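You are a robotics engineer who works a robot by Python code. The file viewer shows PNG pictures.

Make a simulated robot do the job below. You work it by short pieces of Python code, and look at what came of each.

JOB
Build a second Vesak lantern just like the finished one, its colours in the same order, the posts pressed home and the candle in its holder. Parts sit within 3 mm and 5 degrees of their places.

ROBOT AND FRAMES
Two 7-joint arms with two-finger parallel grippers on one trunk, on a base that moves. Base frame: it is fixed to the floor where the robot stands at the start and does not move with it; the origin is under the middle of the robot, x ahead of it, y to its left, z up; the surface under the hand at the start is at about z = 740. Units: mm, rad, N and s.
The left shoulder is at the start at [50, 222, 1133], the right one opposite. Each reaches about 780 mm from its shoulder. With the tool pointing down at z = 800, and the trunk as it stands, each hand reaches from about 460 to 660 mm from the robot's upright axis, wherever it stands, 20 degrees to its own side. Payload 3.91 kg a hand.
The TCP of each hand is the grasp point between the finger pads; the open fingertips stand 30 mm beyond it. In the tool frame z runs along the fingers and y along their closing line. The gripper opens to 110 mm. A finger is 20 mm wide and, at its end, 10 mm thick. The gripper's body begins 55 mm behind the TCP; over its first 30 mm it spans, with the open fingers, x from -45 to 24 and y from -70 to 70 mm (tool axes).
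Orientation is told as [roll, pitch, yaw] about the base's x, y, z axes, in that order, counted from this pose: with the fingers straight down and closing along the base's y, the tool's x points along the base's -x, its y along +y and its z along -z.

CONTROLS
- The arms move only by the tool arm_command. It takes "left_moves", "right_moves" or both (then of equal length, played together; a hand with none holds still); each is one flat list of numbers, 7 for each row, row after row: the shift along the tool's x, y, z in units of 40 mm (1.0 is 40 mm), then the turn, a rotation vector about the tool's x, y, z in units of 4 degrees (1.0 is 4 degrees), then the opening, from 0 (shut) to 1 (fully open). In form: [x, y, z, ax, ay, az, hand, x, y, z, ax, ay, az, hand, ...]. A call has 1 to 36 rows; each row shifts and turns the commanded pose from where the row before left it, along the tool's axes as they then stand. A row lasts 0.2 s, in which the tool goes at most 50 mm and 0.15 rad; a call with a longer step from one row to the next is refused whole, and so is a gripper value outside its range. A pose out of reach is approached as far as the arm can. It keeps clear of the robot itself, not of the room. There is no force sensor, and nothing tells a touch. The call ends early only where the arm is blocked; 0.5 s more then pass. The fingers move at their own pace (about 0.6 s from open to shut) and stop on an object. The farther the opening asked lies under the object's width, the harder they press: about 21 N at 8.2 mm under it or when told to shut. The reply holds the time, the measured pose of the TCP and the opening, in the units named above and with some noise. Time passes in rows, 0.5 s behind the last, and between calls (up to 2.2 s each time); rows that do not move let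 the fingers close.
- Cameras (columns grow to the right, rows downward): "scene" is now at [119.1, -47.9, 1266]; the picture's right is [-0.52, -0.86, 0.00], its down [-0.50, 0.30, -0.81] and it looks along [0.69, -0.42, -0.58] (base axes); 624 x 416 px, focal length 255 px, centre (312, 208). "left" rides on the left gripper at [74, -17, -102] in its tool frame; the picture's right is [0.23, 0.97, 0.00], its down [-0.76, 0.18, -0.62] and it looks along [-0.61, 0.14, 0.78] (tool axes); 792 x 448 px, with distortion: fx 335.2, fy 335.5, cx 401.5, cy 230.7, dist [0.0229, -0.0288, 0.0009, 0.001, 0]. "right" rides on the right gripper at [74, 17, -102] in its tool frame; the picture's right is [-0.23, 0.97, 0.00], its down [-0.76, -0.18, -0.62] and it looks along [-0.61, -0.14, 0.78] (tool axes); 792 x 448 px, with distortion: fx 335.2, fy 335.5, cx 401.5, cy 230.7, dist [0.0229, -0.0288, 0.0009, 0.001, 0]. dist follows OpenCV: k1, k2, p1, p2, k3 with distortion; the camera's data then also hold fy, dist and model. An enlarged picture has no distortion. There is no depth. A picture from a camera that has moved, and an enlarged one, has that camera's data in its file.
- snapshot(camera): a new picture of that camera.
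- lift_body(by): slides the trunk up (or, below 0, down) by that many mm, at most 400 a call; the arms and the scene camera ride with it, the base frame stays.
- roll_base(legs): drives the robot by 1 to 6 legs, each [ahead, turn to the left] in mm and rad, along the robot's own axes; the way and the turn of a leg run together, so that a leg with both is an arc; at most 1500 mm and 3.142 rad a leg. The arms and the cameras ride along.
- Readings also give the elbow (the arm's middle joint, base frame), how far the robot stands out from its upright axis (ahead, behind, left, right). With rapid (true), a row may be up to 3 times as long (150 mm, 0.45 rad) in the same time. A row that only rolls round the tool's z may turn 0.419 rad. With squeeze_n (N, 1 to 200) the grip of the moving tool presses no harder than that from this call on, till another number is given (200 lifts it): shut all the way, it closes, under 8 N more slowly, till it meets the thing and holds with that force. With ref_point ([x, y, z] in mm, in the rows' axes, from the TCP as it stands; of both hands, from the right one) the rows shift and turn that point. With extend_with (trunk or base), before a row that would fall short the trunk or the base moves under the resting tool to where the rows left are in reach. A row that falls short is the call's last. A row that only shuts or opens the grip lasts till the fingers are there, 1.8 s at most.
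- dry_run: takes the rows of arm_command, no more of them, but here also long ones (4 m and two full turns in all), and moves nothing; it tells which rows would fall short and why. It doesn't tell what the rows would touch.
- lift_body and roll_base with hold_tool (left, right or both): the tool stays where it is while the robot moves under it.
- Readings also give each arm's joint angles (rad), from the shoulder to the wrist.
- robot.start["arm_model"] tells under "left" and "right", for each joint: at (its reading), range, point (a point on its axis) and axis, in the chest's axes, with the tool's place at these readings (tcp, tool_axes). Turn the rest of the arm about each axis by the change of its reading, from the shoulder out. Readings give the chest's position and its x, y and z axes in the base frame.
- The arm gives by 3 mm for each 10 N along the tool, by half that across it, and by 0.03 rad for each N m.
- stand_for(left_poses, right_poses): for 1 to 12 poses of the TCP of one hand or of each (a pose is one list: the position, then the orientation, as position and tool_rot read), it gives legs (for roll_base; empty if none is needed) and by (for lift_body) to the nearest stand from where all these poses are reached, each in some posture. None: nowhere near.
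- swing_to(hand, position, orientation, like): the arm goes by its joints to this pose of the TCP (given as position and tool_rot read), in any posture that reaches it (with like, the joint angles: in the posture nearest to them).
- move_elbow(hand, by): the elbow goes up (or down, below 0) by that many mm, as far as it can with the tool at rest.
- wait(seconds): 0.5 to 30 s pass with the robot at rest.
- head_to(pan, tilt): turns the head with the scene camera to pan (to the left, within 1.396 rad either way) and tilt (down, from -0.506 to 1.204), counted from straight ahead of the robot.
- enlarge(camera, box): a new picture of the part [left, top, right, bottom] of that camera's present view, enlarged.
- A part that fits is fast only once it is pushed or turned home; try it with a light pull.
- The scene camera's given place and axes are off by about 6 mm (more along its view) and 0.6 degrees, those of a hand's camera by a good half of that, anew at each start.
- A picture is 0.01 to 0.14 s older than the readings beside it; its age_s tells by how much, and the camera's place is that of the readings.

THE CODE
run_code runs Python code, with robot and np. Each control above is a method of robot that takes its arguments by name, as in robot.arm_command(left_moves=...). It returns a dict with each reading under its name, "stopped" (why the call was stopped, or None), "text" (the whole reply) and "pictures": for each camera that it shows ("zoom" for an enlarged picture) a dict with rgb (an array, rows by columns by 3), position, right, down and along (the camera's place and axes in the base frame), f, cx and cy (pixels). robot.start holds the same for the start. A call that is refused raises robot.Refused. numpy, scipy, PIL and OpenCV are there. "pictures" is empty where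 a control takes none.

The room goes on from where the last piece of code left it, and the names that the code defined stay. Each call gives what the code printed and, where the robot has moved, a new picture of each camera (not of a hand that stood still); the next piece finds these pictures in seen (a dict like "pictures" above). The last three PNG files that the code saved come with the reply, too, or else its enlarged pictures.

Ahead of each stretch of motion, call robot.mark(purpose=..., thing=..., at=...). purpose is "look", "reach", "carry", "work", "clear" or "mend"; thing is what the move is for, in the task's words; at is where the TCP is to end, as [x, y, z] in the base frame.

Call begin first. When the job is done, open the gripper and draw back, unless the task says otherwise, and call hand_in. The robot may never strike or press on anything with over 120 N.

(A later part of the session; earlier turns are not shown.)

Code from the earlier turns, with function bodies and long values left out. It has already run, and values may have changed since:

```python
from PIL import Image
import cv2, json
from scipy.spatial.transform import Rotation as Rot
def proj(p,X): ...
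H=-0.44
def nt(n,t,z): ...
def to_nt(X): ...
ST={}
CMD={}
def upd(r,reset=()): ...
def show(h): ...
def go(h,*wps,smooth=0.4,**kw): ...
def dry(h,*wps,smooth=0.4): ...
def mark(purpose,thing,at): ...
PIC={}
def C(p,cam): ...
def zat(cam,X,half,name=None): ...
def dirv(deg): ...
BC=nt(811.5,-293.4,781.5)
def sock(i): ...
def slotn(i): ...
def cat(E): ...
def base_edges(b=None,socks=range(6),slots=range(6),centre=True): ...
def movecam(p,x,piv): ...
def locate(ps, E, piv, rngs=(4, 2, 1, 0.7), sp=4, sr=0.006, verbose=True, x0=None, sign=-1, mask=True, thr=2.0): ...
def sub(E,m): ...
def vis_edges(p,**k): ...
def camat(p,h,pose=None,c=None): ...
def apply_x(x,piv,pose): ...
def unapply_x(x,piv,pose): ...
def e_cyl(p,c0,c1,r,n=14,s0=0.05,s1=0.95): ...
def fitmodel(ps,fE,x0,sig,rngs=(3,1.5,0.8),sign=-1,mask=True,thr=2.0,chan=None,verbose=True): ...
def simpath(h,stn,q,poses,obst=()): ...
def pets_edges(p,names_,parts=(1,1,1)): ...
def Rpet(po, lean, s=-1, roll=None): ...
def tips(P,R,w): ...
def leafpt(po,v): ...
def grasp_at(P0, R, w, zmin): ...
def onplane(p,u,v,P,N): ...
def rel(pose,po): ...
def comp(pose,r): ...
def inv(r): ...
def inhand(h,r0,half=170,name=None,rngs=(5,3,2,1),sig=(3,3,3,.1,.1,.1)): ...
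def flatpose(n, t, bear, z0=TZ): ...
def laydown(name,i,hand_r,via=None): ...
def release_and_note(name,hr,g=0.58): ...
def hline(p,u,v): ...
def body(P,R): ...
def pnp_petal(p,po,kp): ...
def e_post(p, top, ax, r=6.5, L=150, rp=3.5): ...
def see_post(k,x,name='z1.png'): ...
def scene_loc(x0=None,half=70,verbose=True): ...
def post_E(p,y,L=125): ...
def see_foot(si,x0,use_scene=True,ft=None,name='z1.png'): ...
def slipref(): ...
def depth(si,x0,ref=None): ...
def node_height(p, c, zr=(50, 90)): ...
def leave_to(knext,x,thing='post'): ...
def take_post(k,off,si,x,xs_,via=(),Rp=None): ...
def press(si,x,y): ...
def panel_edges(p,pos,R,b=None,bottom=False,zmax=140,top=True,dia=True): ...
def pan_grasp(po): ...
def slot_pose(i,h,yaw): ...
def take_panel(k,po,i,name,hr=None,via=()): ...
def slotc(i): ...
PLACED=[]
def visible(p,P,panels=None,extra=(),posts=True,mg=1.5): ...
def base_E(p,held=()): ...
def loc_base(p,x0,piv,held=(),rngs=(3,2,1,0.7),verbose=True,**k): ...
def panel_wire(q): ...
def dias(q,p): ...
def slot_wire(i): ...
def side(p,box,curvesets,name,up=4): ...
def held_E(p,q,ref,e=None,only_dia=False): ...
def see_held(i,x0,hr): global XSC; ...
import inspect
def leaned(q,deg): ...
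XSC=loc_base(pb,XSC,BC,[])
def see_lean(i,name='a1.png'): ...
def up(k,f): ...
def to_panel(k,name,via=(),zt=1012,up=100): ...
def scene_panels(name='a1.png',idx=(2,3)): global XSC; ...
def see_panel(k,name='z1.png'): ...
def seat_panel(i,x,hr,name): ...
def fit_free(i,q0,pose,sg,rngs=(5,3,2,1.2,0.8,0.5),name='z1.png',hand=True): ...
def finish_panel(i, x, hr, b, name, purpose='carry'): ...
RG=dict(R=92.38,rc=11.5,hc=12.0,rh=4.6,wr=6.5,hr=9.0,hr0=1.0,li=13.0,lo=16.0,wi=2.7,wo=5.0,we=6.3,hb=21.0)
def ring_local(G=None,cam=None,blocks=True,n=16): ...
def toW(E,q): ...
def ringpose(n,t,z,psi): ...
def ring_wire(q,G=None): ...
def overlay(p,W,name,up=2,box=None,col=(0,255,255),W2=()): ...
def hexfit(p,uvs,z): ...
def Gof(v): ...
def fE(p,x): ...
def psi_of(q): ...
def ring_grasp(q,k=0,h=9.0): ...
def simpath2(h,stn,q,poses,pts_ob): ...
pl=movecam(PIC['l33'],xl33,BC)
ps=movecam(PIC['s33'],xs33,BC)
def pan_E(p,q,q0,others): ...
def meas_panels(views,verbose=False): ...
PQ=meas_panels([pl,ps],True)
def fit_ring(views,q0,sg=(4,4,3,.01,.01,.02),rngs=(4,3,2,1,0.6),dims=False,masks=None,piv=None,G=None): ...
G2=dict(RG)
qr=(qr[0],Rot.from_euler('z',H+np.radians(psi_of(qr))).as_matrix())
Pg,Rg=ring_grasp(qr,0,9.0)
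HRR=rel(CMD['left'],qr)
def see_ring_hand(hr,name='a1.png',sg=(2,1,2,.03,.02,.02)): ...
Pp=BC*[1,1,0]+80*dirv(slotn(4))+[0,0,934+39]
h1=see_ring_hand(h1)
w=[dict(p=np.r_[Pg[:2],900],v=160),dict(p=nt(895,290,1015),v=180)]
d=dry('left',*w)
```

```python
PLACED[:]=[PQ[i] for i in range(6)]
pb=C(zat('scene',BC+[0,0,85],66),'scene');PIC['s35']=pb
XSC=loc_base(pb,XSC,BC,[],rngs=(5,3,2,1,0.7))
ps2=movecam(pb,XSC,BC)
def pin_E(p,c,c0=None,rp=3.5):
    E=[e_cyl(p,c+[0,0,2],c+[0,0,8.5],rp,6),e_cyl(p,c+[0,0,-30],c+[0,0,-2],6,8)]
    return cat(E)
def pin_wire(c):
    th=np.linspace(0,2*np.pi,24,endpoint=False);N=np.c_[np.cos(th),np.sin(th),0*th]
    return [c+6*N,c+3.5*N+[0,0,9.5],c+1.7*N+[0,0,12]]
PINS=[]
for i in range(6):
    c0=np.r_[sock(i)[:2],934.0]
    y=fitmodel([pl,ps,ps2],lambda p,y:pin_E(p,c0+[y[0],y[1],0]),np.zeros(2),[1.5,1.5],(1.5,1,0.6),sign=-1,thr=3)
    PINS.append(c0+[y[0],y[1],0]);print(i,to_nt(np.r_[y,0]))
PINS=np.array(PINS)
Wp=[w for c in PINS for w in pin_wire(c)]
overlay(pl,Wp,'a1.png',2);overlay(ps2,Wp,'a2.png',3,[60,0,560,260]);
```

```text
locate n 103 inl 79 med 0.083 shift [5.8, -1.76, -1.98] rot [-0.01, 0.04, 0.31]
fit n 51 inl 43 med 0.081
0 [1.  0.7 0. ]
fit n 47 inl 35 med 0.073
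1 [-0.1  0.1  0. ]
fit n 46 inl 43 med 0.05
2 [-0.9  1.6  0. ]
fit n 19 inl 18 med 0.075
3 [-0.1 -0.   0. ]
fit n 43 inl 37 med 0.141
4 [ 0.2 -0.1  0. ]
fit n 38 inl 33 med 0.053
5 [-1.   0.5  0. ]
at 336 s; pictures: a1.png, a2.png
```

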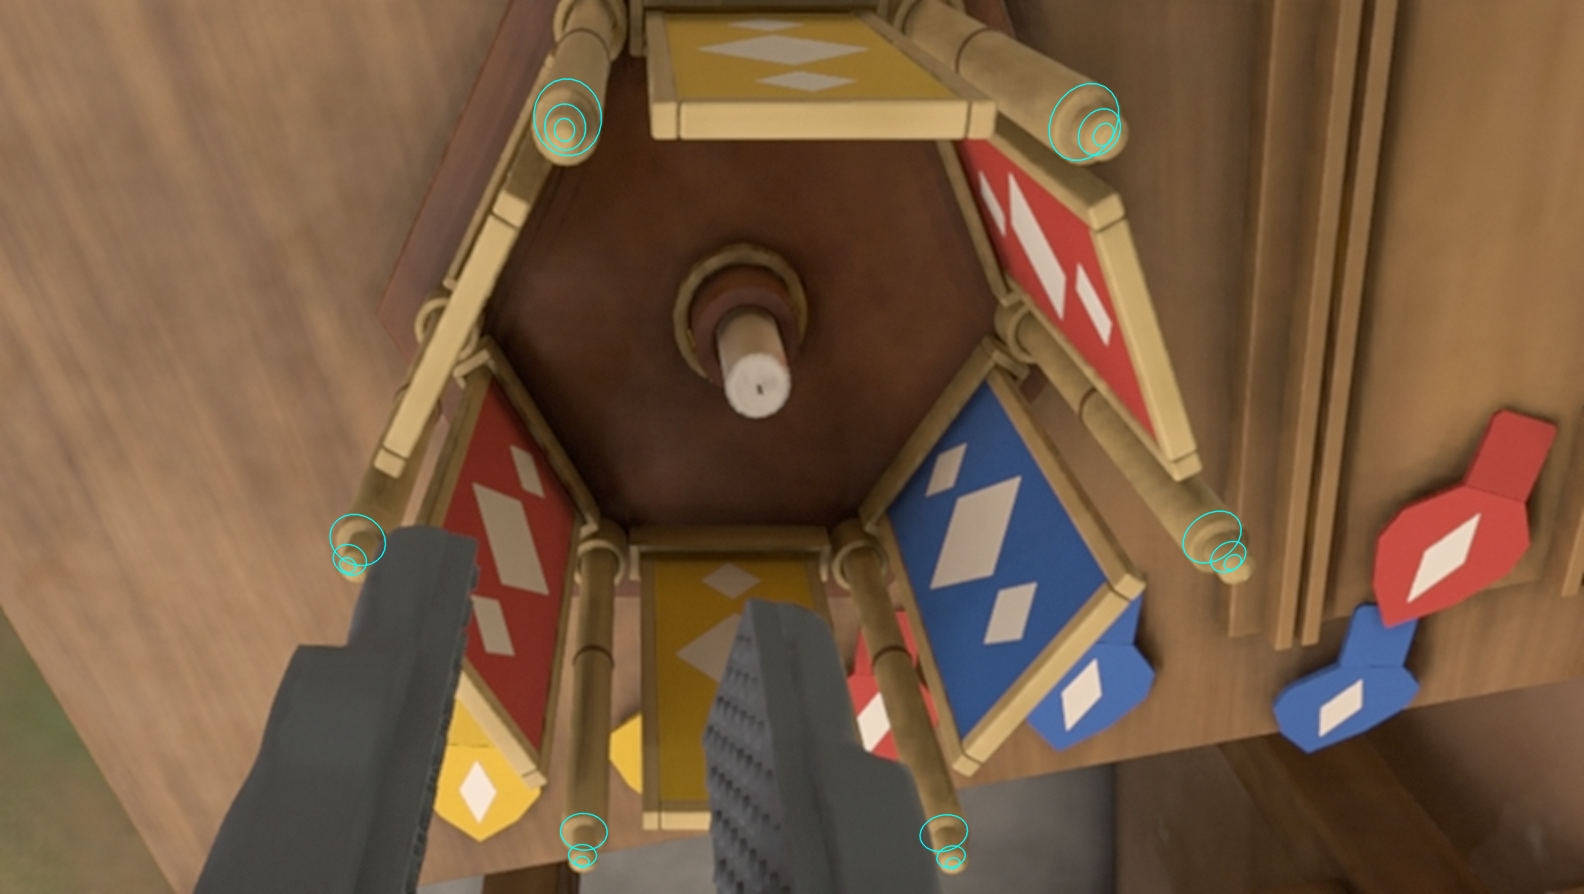

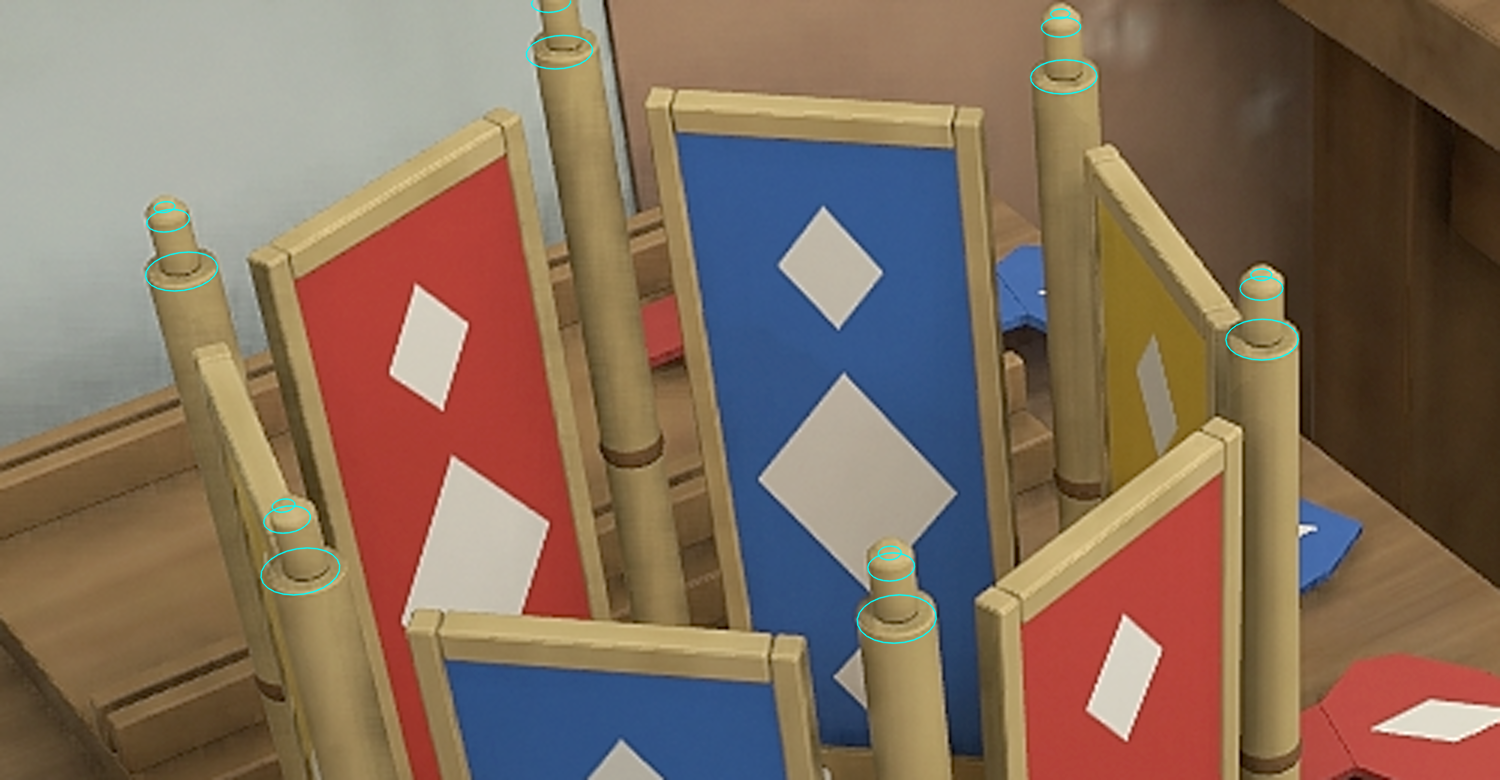

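```python
ZSH=934.3
def ring_tgt(h): return np.r_[BC[:2],ZSH+h],Rot.from_euler('z',H+np.radians(slotn(4))).as_matrix()
XL2=np.r_[nt(4.3,-1.5,-0.5),np.radians(nt(0.25,0.1,0.15))]
XL2[:3]+=nt(1.0,-1.2,0)*0
P1,R1=unapply_x(XL2,BC,comp(ring_tgt(19),inv(h1)))
w=[dict(p=nt(880,20,1016),v=200),dict(p=P1+[0,0,20],R=R1,v=200),dict(p=P1,v=50)]
d=dry('left',*w)
if 'every row' in d['text']:
    mark('carry','top ring',P1-[0,0,19])
    go('left',*w)
    PIC['l36']=zat('left',BC+[0,0,170],340);PIC['s36']=C(zat('scene',BC+[0,0,105],70),'scene')
    Image.fromarray(PIC['s36']['rgb']).resize((1560,1040)).save('a2.png')
```

```text
dry 18 every row is in reach
left t 339.9 ntz [ 732.1 -316.3  991.3] err(ntz) [ 0.8  0.1 -1.5] rot err deg [-0.04, 0.34, -0.26] w 9.6 elbow [ 707.6  -56.3 1311.3] chest z 1157.8 q [-0.684, 2.335, 0.258, 1.587, 2.22, -1.07, 0.279] stopped None
at 340 s; pictures: scene, left, a2.png
```

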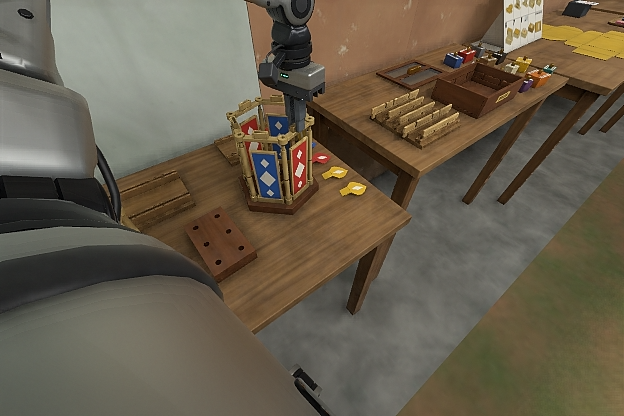

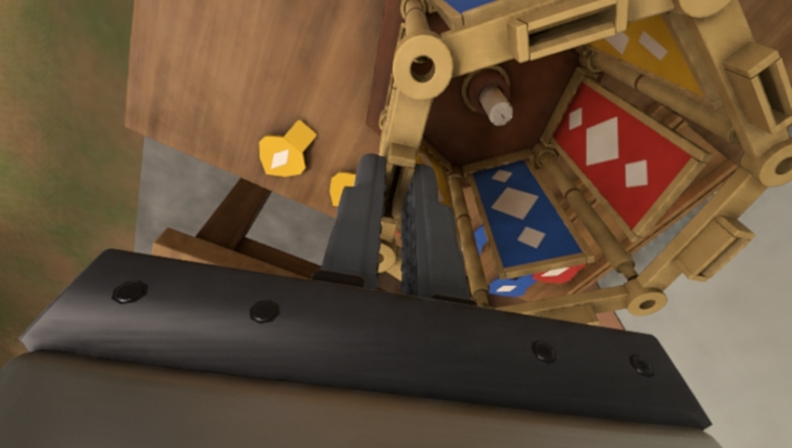

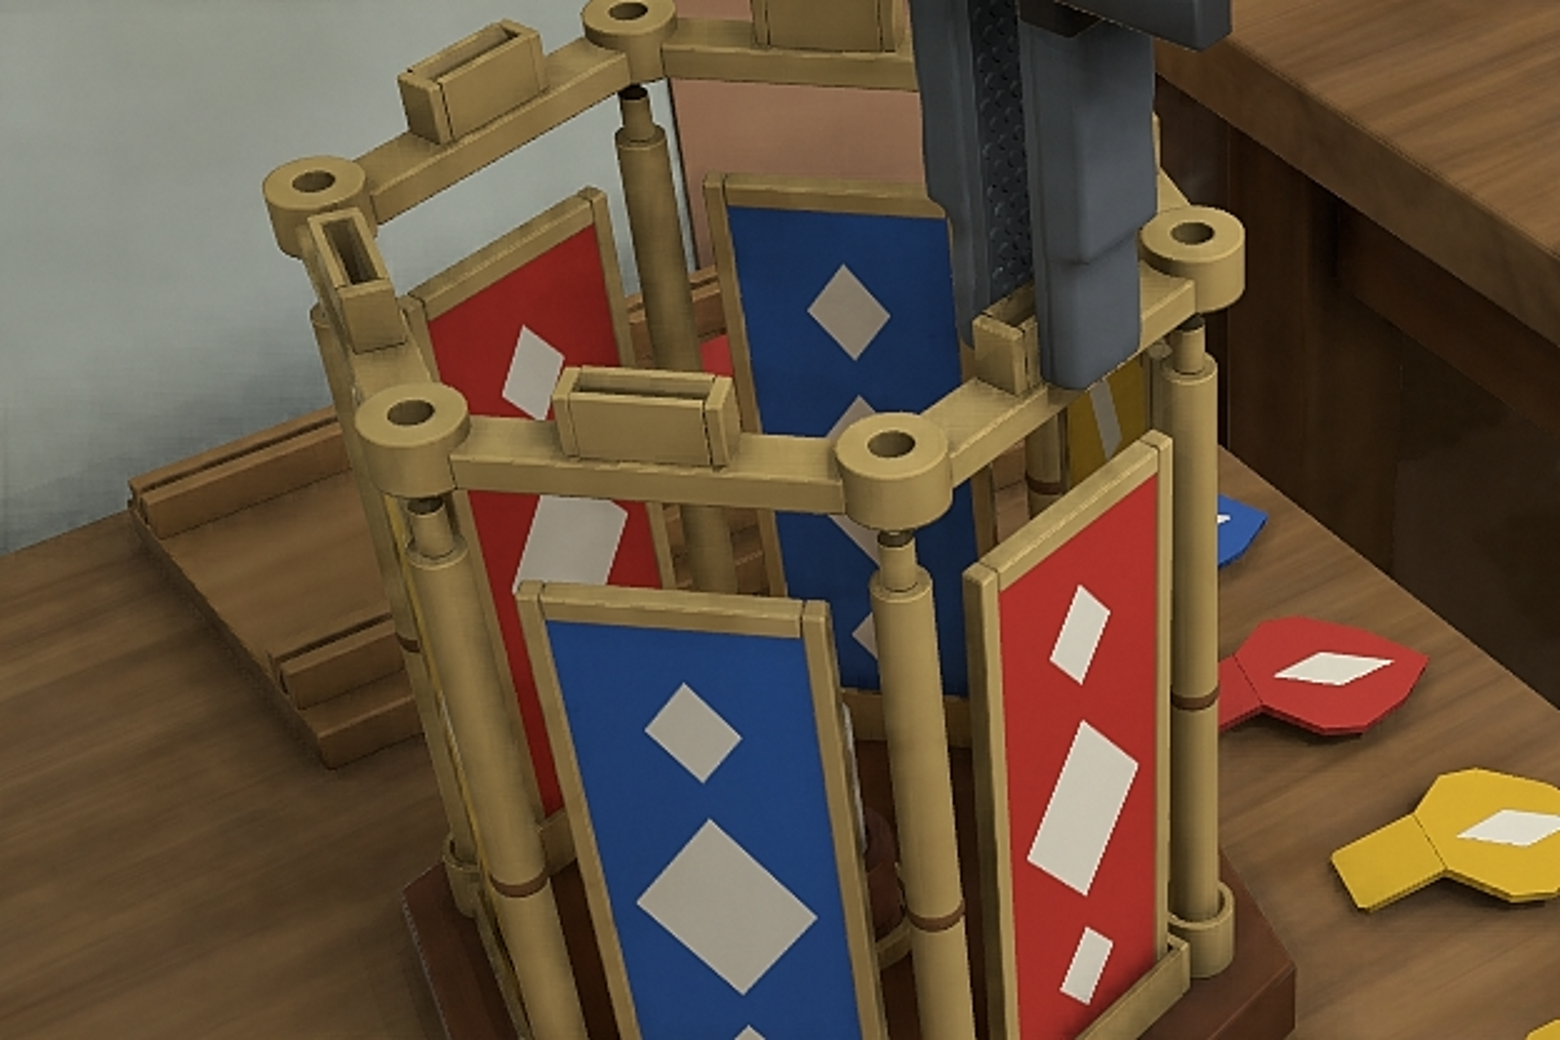

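```python
def ring_solids(q):
    G=RG;S=[];ez=np.array([0,0,1.]);th=np.linspace(0,2*np.pi,16,endpoint=False);N=np.c_[np.cos(th),np.sin(th),0*th]
    for k in range(6):
        a=np.radians(60*k);o=np.array([np.cos(a),np.sin(a),0]);w=np.array([-np.sin(a),np.cos(a),0]);m=80*o
        c=G['R']*np.array([np.cos(a+np.pi/6),np.sin(a+np.pi/6),0])
        box=lambda l,wd,h0,h1_:np.array([m+h*ez+a_*l*w+b_*wd*o for a_ in(1,-1) for b_ in(1,-1) for h in (h0,h1_)])
        S+=[np.vstack([c+G['rc']*N,c+G['rc']*N+12*ez]),box(38,G['wr'],0,G['hr']),box(G['lo'],G['wo']+.4,G['hr'],G['hb'])]
    return [s@q[1].T+q[0] for s in S]
def solids_mask(p,S,d=4):
    Hh,W=p['rgb'].shape[:2];m=np.zeros((Hh,W),np.uint8)
    for s in S:
        if ((s-p['position'])@p['along']).min()<8: continue
        cv2.fillConvexPoly(m,cv2.convexHull(np.clip(np.round(proj(p,s)),-8000,8000).astype(np.int32)),1)
    return cv2.dilate(m,np.ones((2*d+1,2*d+1),np.uint8))>0
def not_in(p,E,m):
    uv=proj(p,E[0]);Hh,W=m.shape;return sub(E,~m[np.clip(uv[:,1],0,Hh-1).astype(int),np.clip(uv[:,0],0,W-1).astype(int)])
def lantern_E(p,qring,dia=True):
    E=[base_E(p,[])]
    E2=cat([pin_E(p,np.r_[sock(i)[:2],ZSH]) for i in range(6)]);E.append(sub(E2,visible(p,E2[0]+E2[1]*2.0,posts=False)))
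    if dia:
        for i in range(6): E.append(pan_E(p,PLACED[i],PLACED[i],[PLACED[j] for j in range(6) if j!=i]))
    E=cat(E)
    return not_in(p,E,solids_mask(p,ring_solids(qring))) if qring is not None else E
def hole_report(q):
    out=[]
    for i in range(6):
        c=np.r_[sock(i)[:2],ZSH];cs=[q[0]+q[1]@(92.38*np.array([np.cos(a),np.sin(a),0])) for a in np.radians(30+60*np.arange(6))]
        d=min(cs,key=lambda v:np.linalg.norm(v-c))-c;out.append(to_nt(d).round(1).tolist())
    e=rel(ring_tgt(0),q);print(' centre',to_nt(q[0]-ring_tgt(0)[0]),'turn(n,t,z deg)',np.degrees(to_nt(Rot.from_matrix(q[1]@ring_tgt(0)[1].T).as_rotvec()*100)/100).round(2).tolist(),'holes',out)
def see_ring(x0,hr,dia=True):
    global XSC
    pw=zat('left',BC+[0,0,170],340);p=camat(pw,'left')
    qc,_=fit_ring(p,comp(CMD['left'],hr),sg=(1,.5,1,.01,.01,.01),rngs=(2,1,0.6));hr=rel(CMD['left'],qc)
    pm=movecam(p,x0,BC);x=locate(p,lantern_E(pm,apply_x(x0,BC,qc),dia),BC,(3,2,1,0.7),x0=x0,sr=0.006)
    q=apply_x(x,BC,qc);print('hand:');hole_report(q)
    pb=C(zat('scene',BC+[0,0,105],72),'scene');XSC=locate(pb,lantern_E(movecam(pb,XSC,BC),q,dia),BC,(3,2,1,0.7),x0=XSC)
    ps=movecam(pb,XSC,BC);qs,_=fit_ring(ps,q,sg=(1.5,1.5,1.5,.01,.01,.01),rngs=(2,1,0.6));print('scene:');hole_report(qs)
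    Wp=[w for i in range(6) for w in pin_wire(np.r_[sock(i)[:2],ZSH])]
    overlay(movecam(p,x,BC),ring_wire(q)[::5]+ring_wire(q)[1::5],'a1.png',2,W2=Wp)
    overlay(ps,ring_wire(q)[::5]+ring_wire(q)[1::5],'a2.png',3,[60,0,560,290],W2=Wp)
    return x,hr,q,qs
x,h1,q,qs=see_ring(XL2,h1)
```

```text
fit n 239 inl 211 med 0.12
locate n 330 inl 222 med 0.204 shift [4.1, -3.45, -1.65] rot [0.29, 0.43, 0.01]
hand:
 centre [ 0.9 -2.1 17.8] turn(n,t,z deg) [0.03, 0.4, -0.22] holes [[1.2, -2.0, 18.1], [1.1, -2.4, 17.5], [0.8, -2.5, 17.2], [0.5, -2.2, 17.6], [0.6, -1.9, 18.2], [0.9, -1.8, 18.5]]
locate n 294 inl 259 med 0.065 shift [5.41, -1.75, -1.79] rot [-0.0, 0.11, 0.3]
fit n 280 inl 250 med 0.115
scene:
 centre [ 0.8 -2.2 17.6] turn(n,t,z deg) [-0.07, 0.4, -0.21] holes [[1.1, -2.1, 17.7], [1.1, -2.4, 17.1], [0.7, -2.5, 17.0], [0.5, -2.3, 17.5], [0.6, -2.0, 18.1], [0.9, -1.9, 18.2]]
at 340 s; pictures: a1.png, a2.png
```

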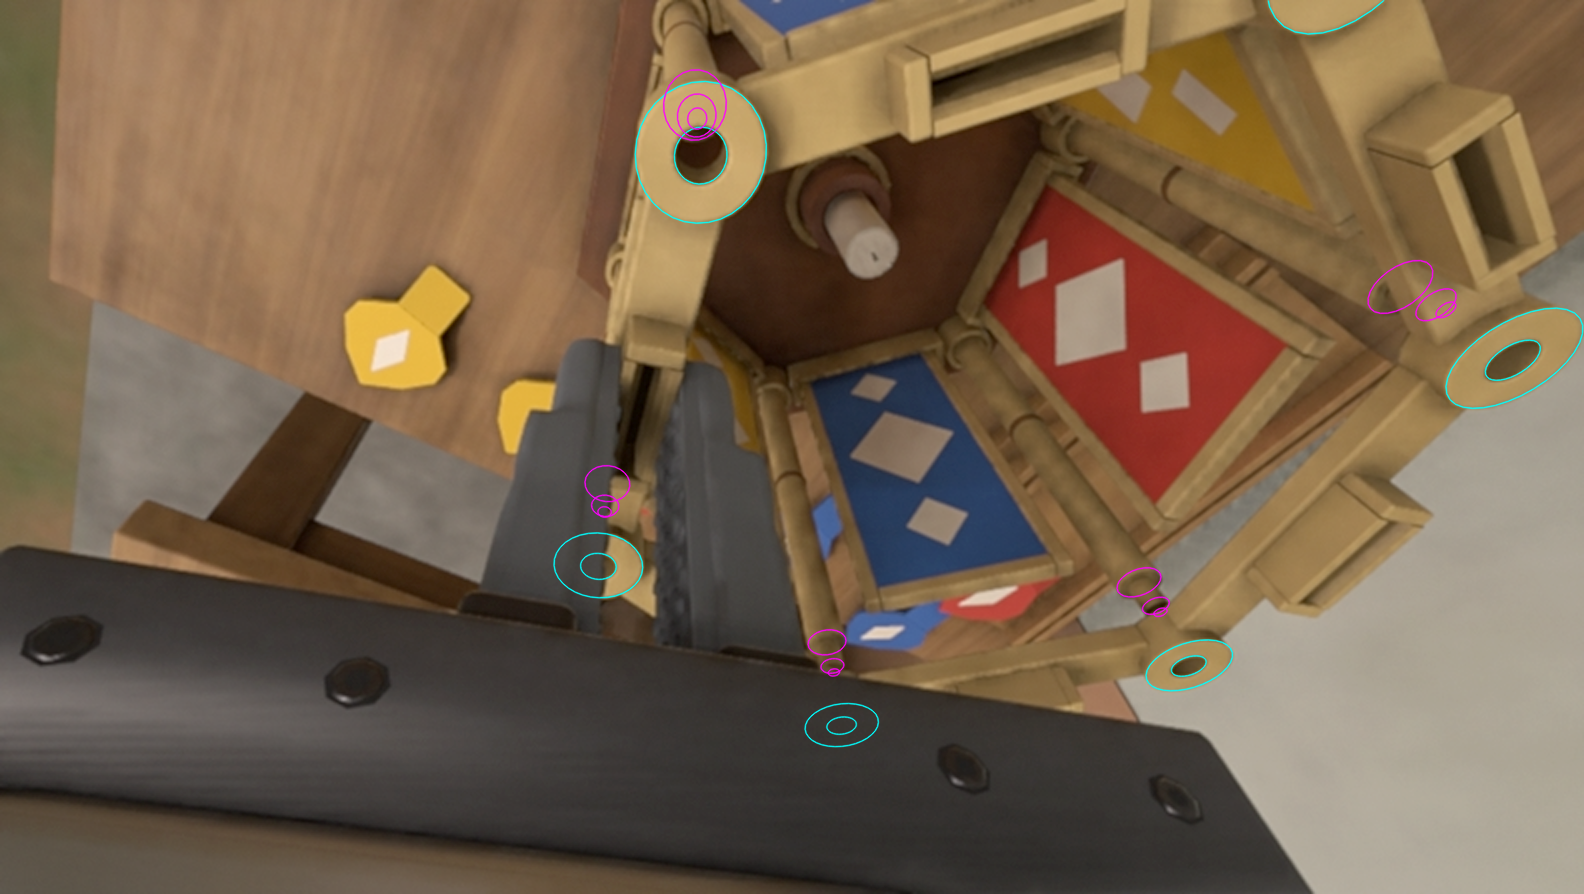

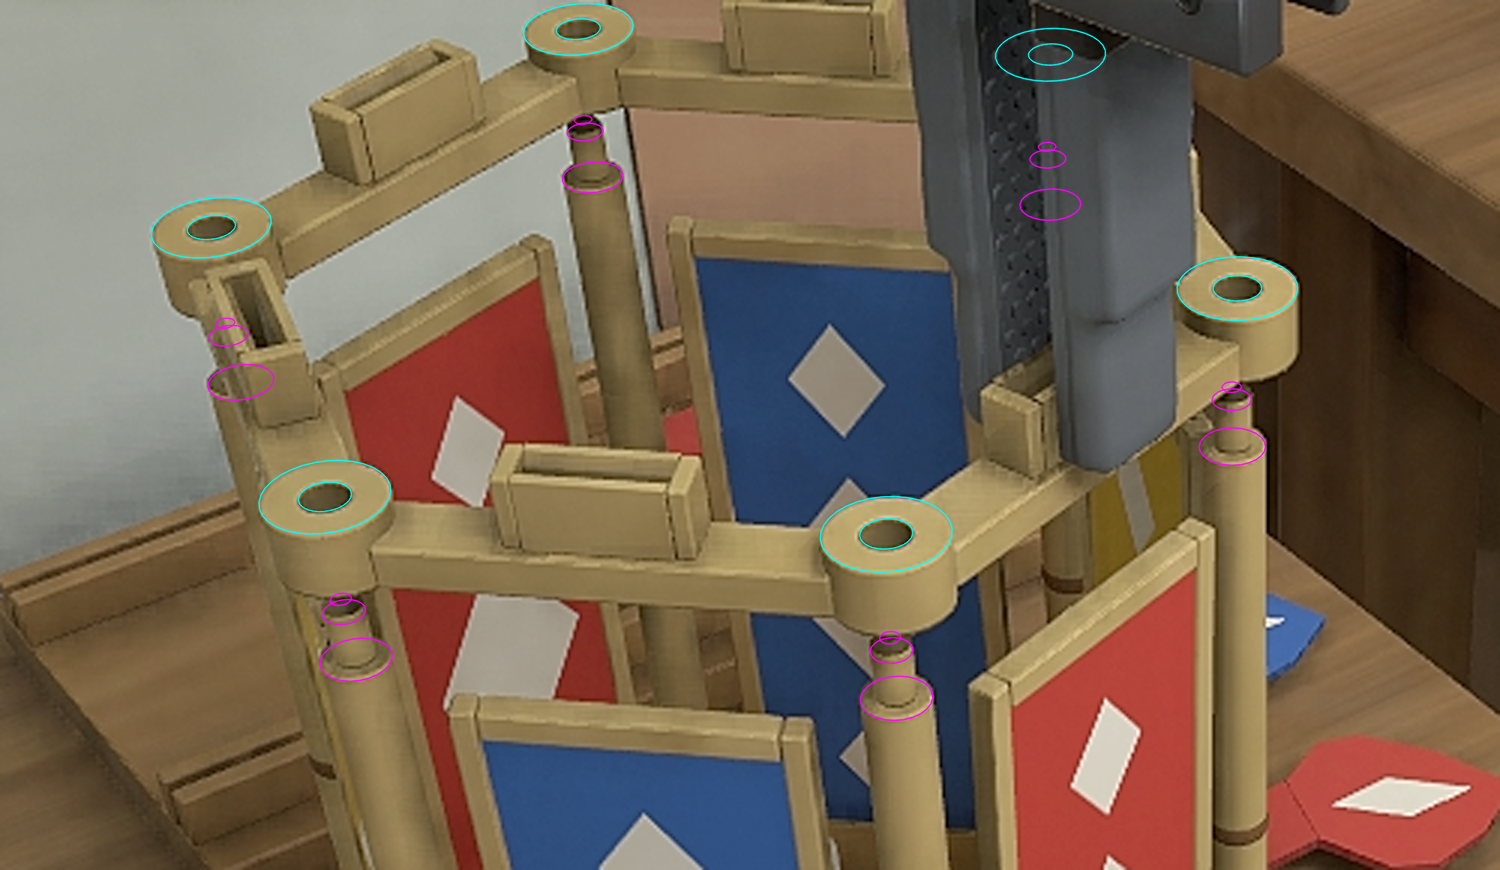

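```python
def ring_move(q,h,yaw=True,v=20,tilt=0.0):
    t=ring_tgt(h);rv=Rot.from_matrix(t[1]@q[1].T).as_rotvec();rv=rv*np.array([tilt,tilt,1.0 if yaw else 0]);Rr=Rot.from_rotvec(rv).as_matrix()
    P,R=CMD['left'];qc=unapply_x(x,BC,q)[0]
    P2=Rr@(P-qc)+qc+(t[0]-q[0]);return dict(p=P2,R=Rr@R,v=v)
qm=((q[0]+qs[0])/2,q[1])
go('left',ring_move(qm,15.0,tilt=0.4),smooth=0.2)
x,h1,q,qs=see_ring(x,h1)
```

```text
left t 340.7 ntz [ 729.6 -314.8  990.2] err(ntz) [-0.9 -0.3  0.3] rot err deg [0.08, -0.01, -0.08] w 9.6 elbow [ 706.9  -56.7 1310.4] chest z 1157.8 q [-0.682, 2.337, 0.253, 1.597, 2.211, -1.059, 0.295] stopped None
fit n 236 inl 212 med 0.131
locate n 311 inl 203 med 0.215 shift [5.87, -3.96, -0.4] rot [0.27, 0.01, 0.22]
hand:
 centre [ 0.5 -0.4 16.4] turn(n,t,z deg) [0.02, -0.18, 0.2] holes [[0.2, -0.5, 16.3], [0.2, -0.2, 16.6], [0.5, -0.1, 16.6], [0.8, -0.3, 16.4], [0.7, -0.6, 16.2], [0.4, -0.7, 16.1]]
locate n 288 inl 253 med 0.07 shift [5.46, -1.78, -1.83] rot [-0.0, 0.12, 0.3]
fit n 288 inl 258 med 0.099
scene:
 centre [ 0.5 -0.4 16.1] turn(n,t,z deg) [-0.07, -0.25, 0.21] holes [[0.2, -0.5, 15.9], [0.3, -0.2, 16.3], [0.6, -0.1, 16.5], [0.8, -0.3, 16.3], [0.8, -0.6, 15.9], [0.5, -0.7, 15.7]]
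at 341 s; pictures: scene, a1.png, a2.png
```

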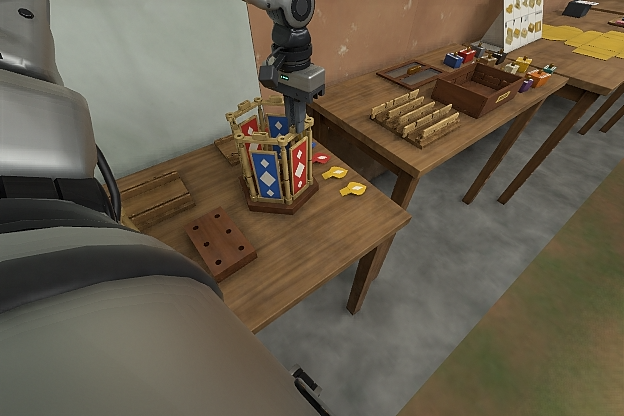

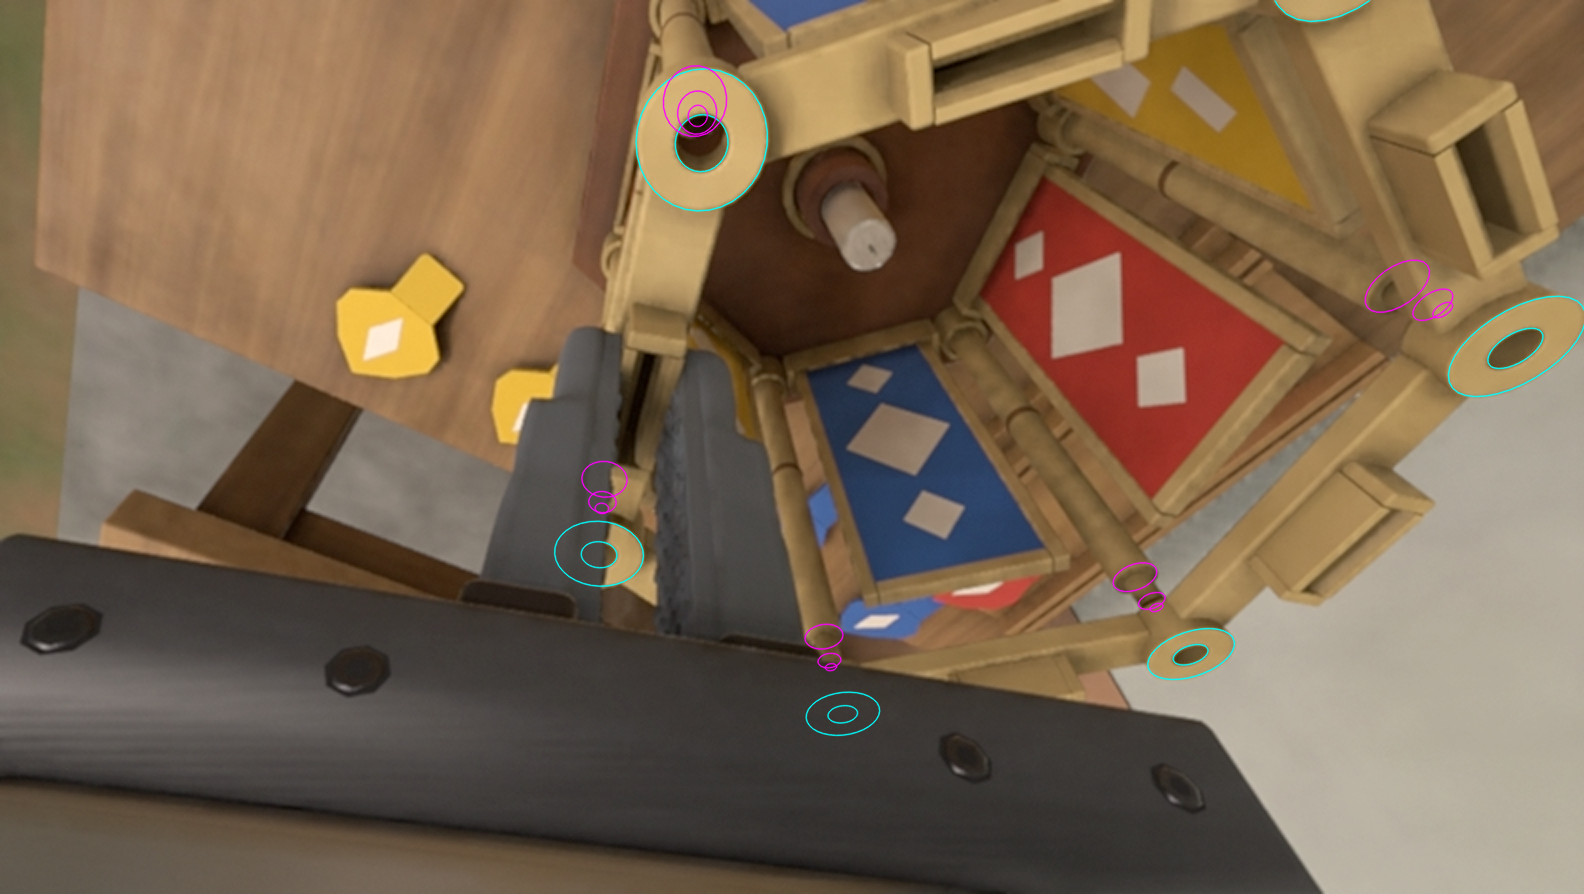

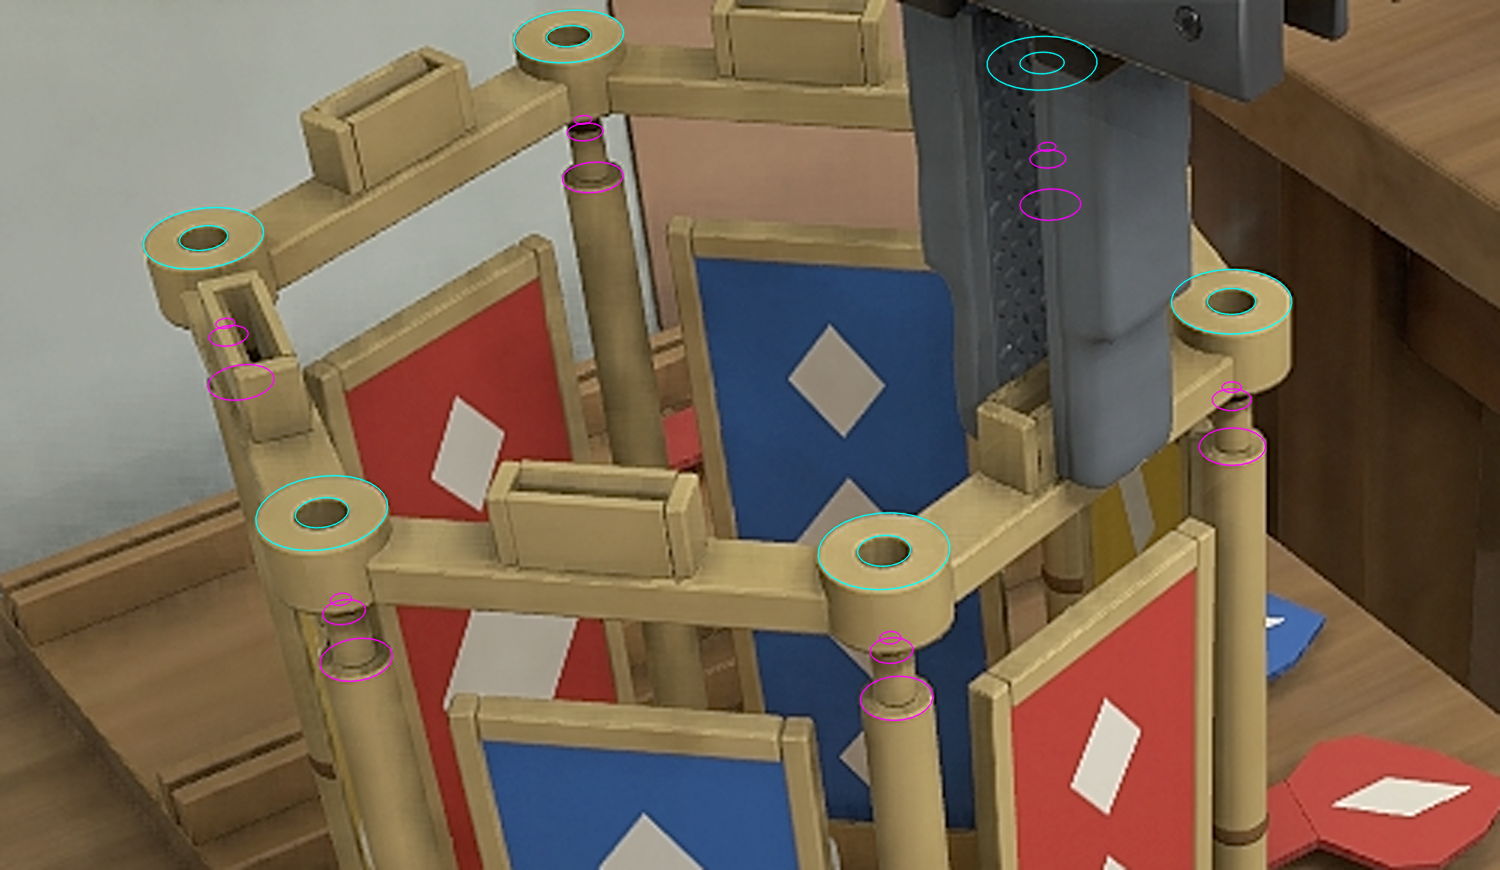

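```python
qm=((q[0]+qs[0])/2,q[1])
m=ring_move(qm,14.0,yaw=False,v=12)
go('left',m,dict(p=m['p']-[0,0,7.5],v=12),smooth=0.2)
x,h1,q,qs=see_ring(x,h1)
```

```text
left t 342.0 ntz [ 730.5 -313.   979.4] err(ntz) [ 0.5  1.1 -0.8] rot err deg [0.06, 0.05, -0.19] w 9.6 elbow [ 707.2  -59.  1305. ] chest z 1157.8 q [-0.703, 2.334, 0.251, 1.604, 2.201, -1.035, 0.3] stopped None
fit n 216 inl 193 med 0.119
locate n 301 inl 199 med 0.207 shift [5.45, -3.38, -1.46] rot [0.26, 0.35, 0.01]
hand:
 centre [0.5 0.7 5.6] turn(n,t,z deg) [-0.04, 0.2, -0.03] holes [[0.6, 0.7, 5.7], [0.5, 0.6, 5.4], [0.5, 0.6, 5.3], [0.5, 0.6, 5.6], [0.5, 0.7, 5.9], [0.5, 0.7, 5.9]]
locate n 275 inl 240 med 0.065 shift [5.49, -1.8, -1.91] rot [0.0, 0.11, 0.3]
fit n 316 inl 286 med 0.105
scene:
 centre [0.  0.4 5.6] turn(n,t,z deg) [-0.06, 0.1, 0.04] holes [[-0.0, 0.4, 5.6], [-0.0, 0.4, 5.5], [0.0, 0.4, 5.5], [0.1, 0.4, 5.7], [0.1, 0.3, 5.8], [0.0, 0.3, 5.8]]
at 342 s; pictures: scene, left, a1.png, a2.png
```

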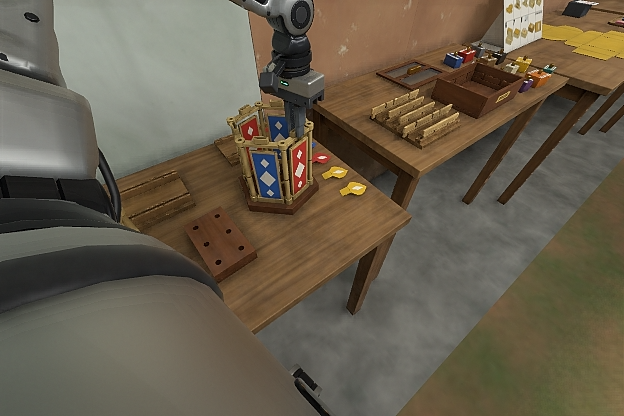

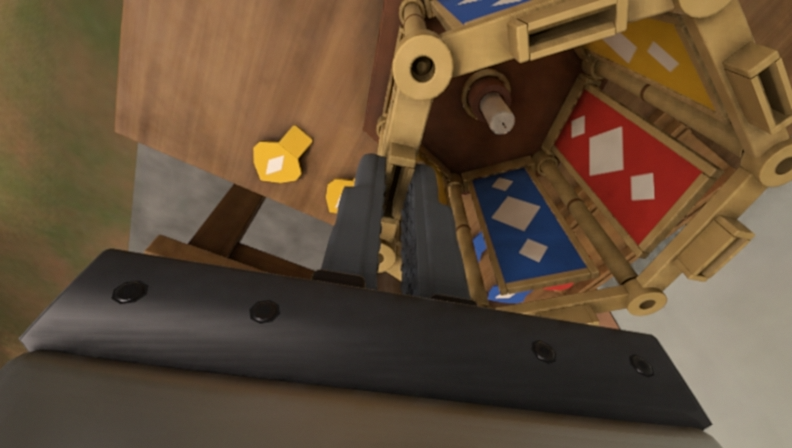

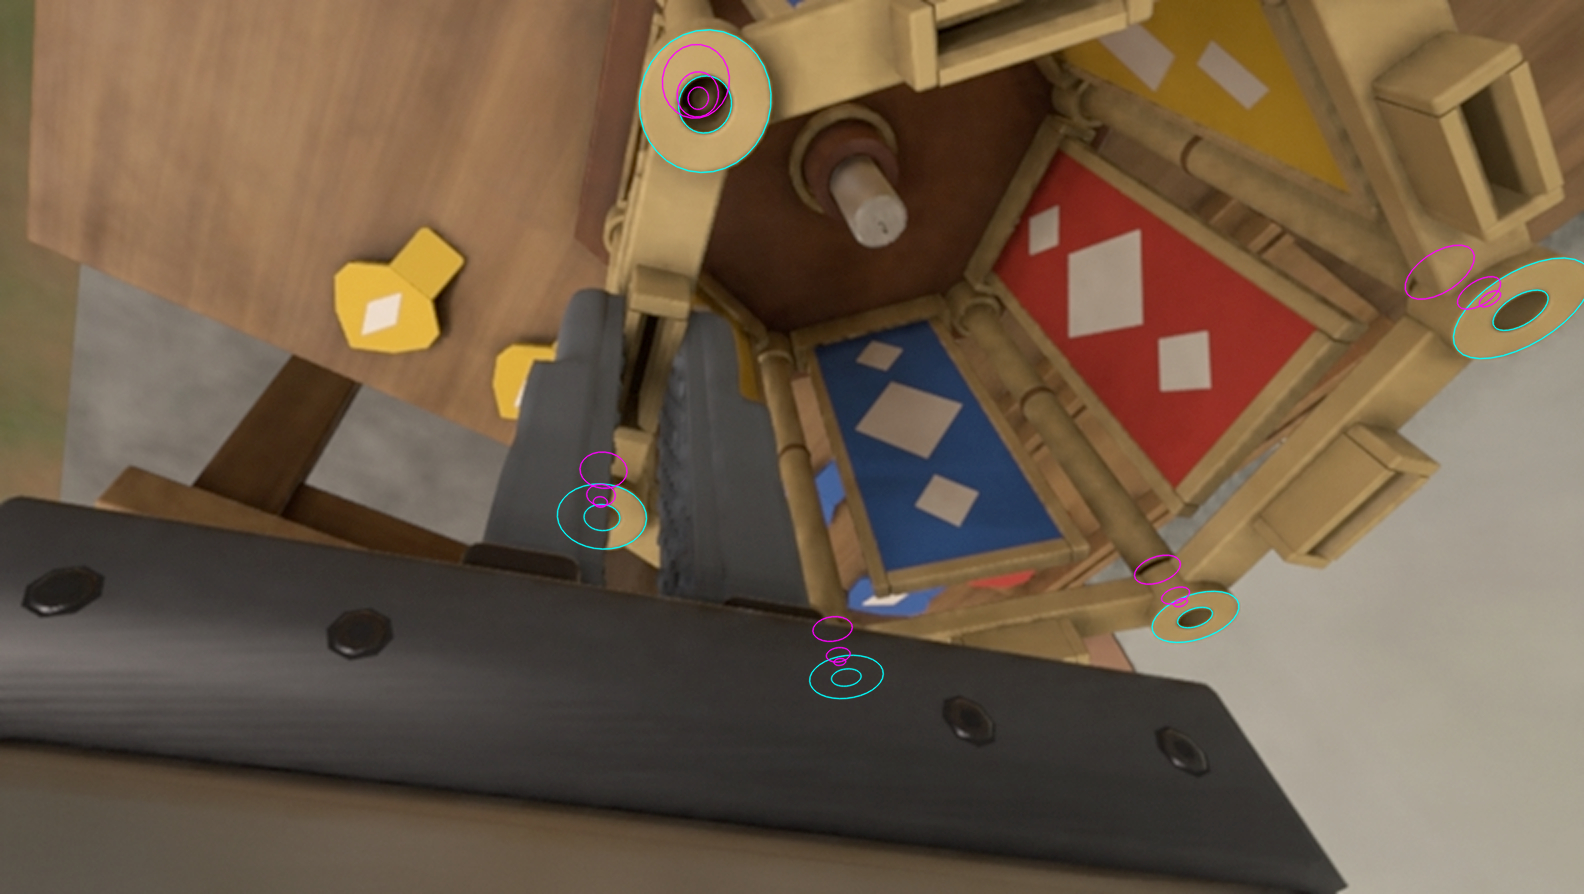

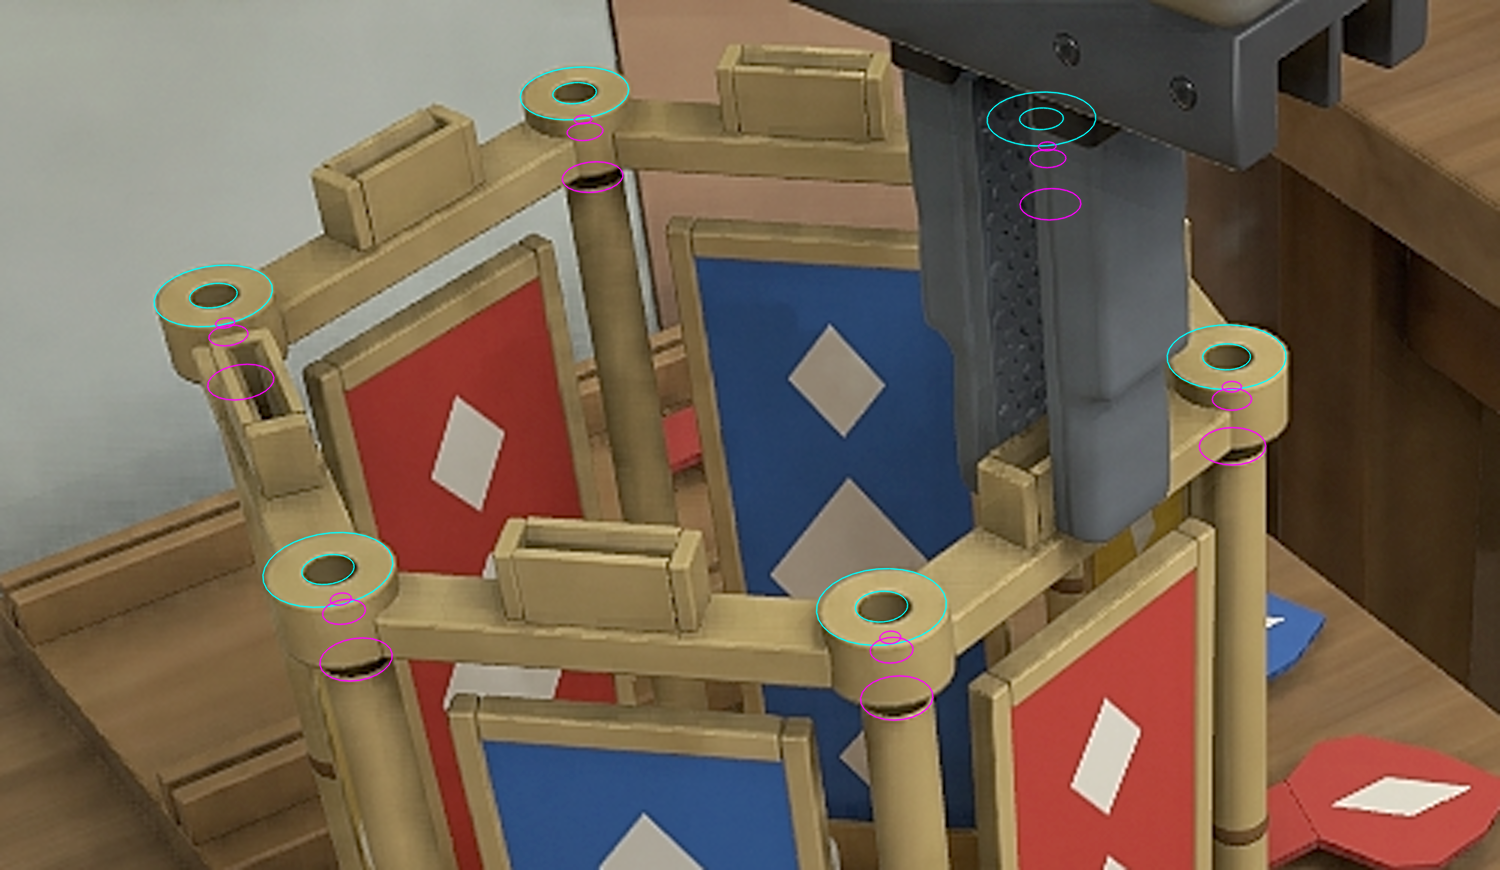

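```python
go('left',dict(p=CMD['left'][0]-[0,0,8.0],v=14),smooth=0.2)
x,h1b,q,qs=see_ring(x+np.array([0,0,2,0,0,0]),h1)
print(h1b[0]-h1[0])
```

```text
left t 342.9 ntz [ 730.7 -314.1  975.2] err(ntz) [ 0.7 -0.   3. ] rot err deg [-0.03, -0.23, -0.19] w 9.6 elbow [ 710.6  -63.5 1304.3] chest z 1158.0 q [-0.719, 2.334, 0.253, 1.602, 2.196, -1.021, 0.304] stopped None
fit n 209 inl 195 med 0.12
locate n 286 inl 201 med 0.192 shift [5.76, -3.98, 1.3] rot [0.18, 0.36, -0.03]
hand:
 centre [0.8 0.3 0.5] turn(n,t,z deg) [-0.09, 0.15, -0.09] holes [[0.9, 0.3, 0.5], [0.9, 0.2, 0.2], [0.8, 0.2, 0.3], [0.7, 0.2, 0.6], [0.7, 0.4, 0.8], [0.8, 0.4, 0.7]]
locate n 267 inl 197 med 0.106 shift [6.32, -2.24, -2.65] rot [-0.11, -0.07, 0.3]
fit n 316 inl 291 med 0.119
scene:
 centre [ 0.1 -0.   0.1] turn(n,t,z deg) [-0.22, -0.3, 0.09] holes [[-0.1, -0.0, -0.4], [-0.0, 0.1, 0.1], [0.1, 0.1, 0.6], [0.2, 0.0, 0.6], [0.2, -0.1, 0.0], [0.0, -0.1, -0.5]]
[-0.  -0.  -0.1]
at 343 s; pictures: scene, left, a1.png, a2.png
```

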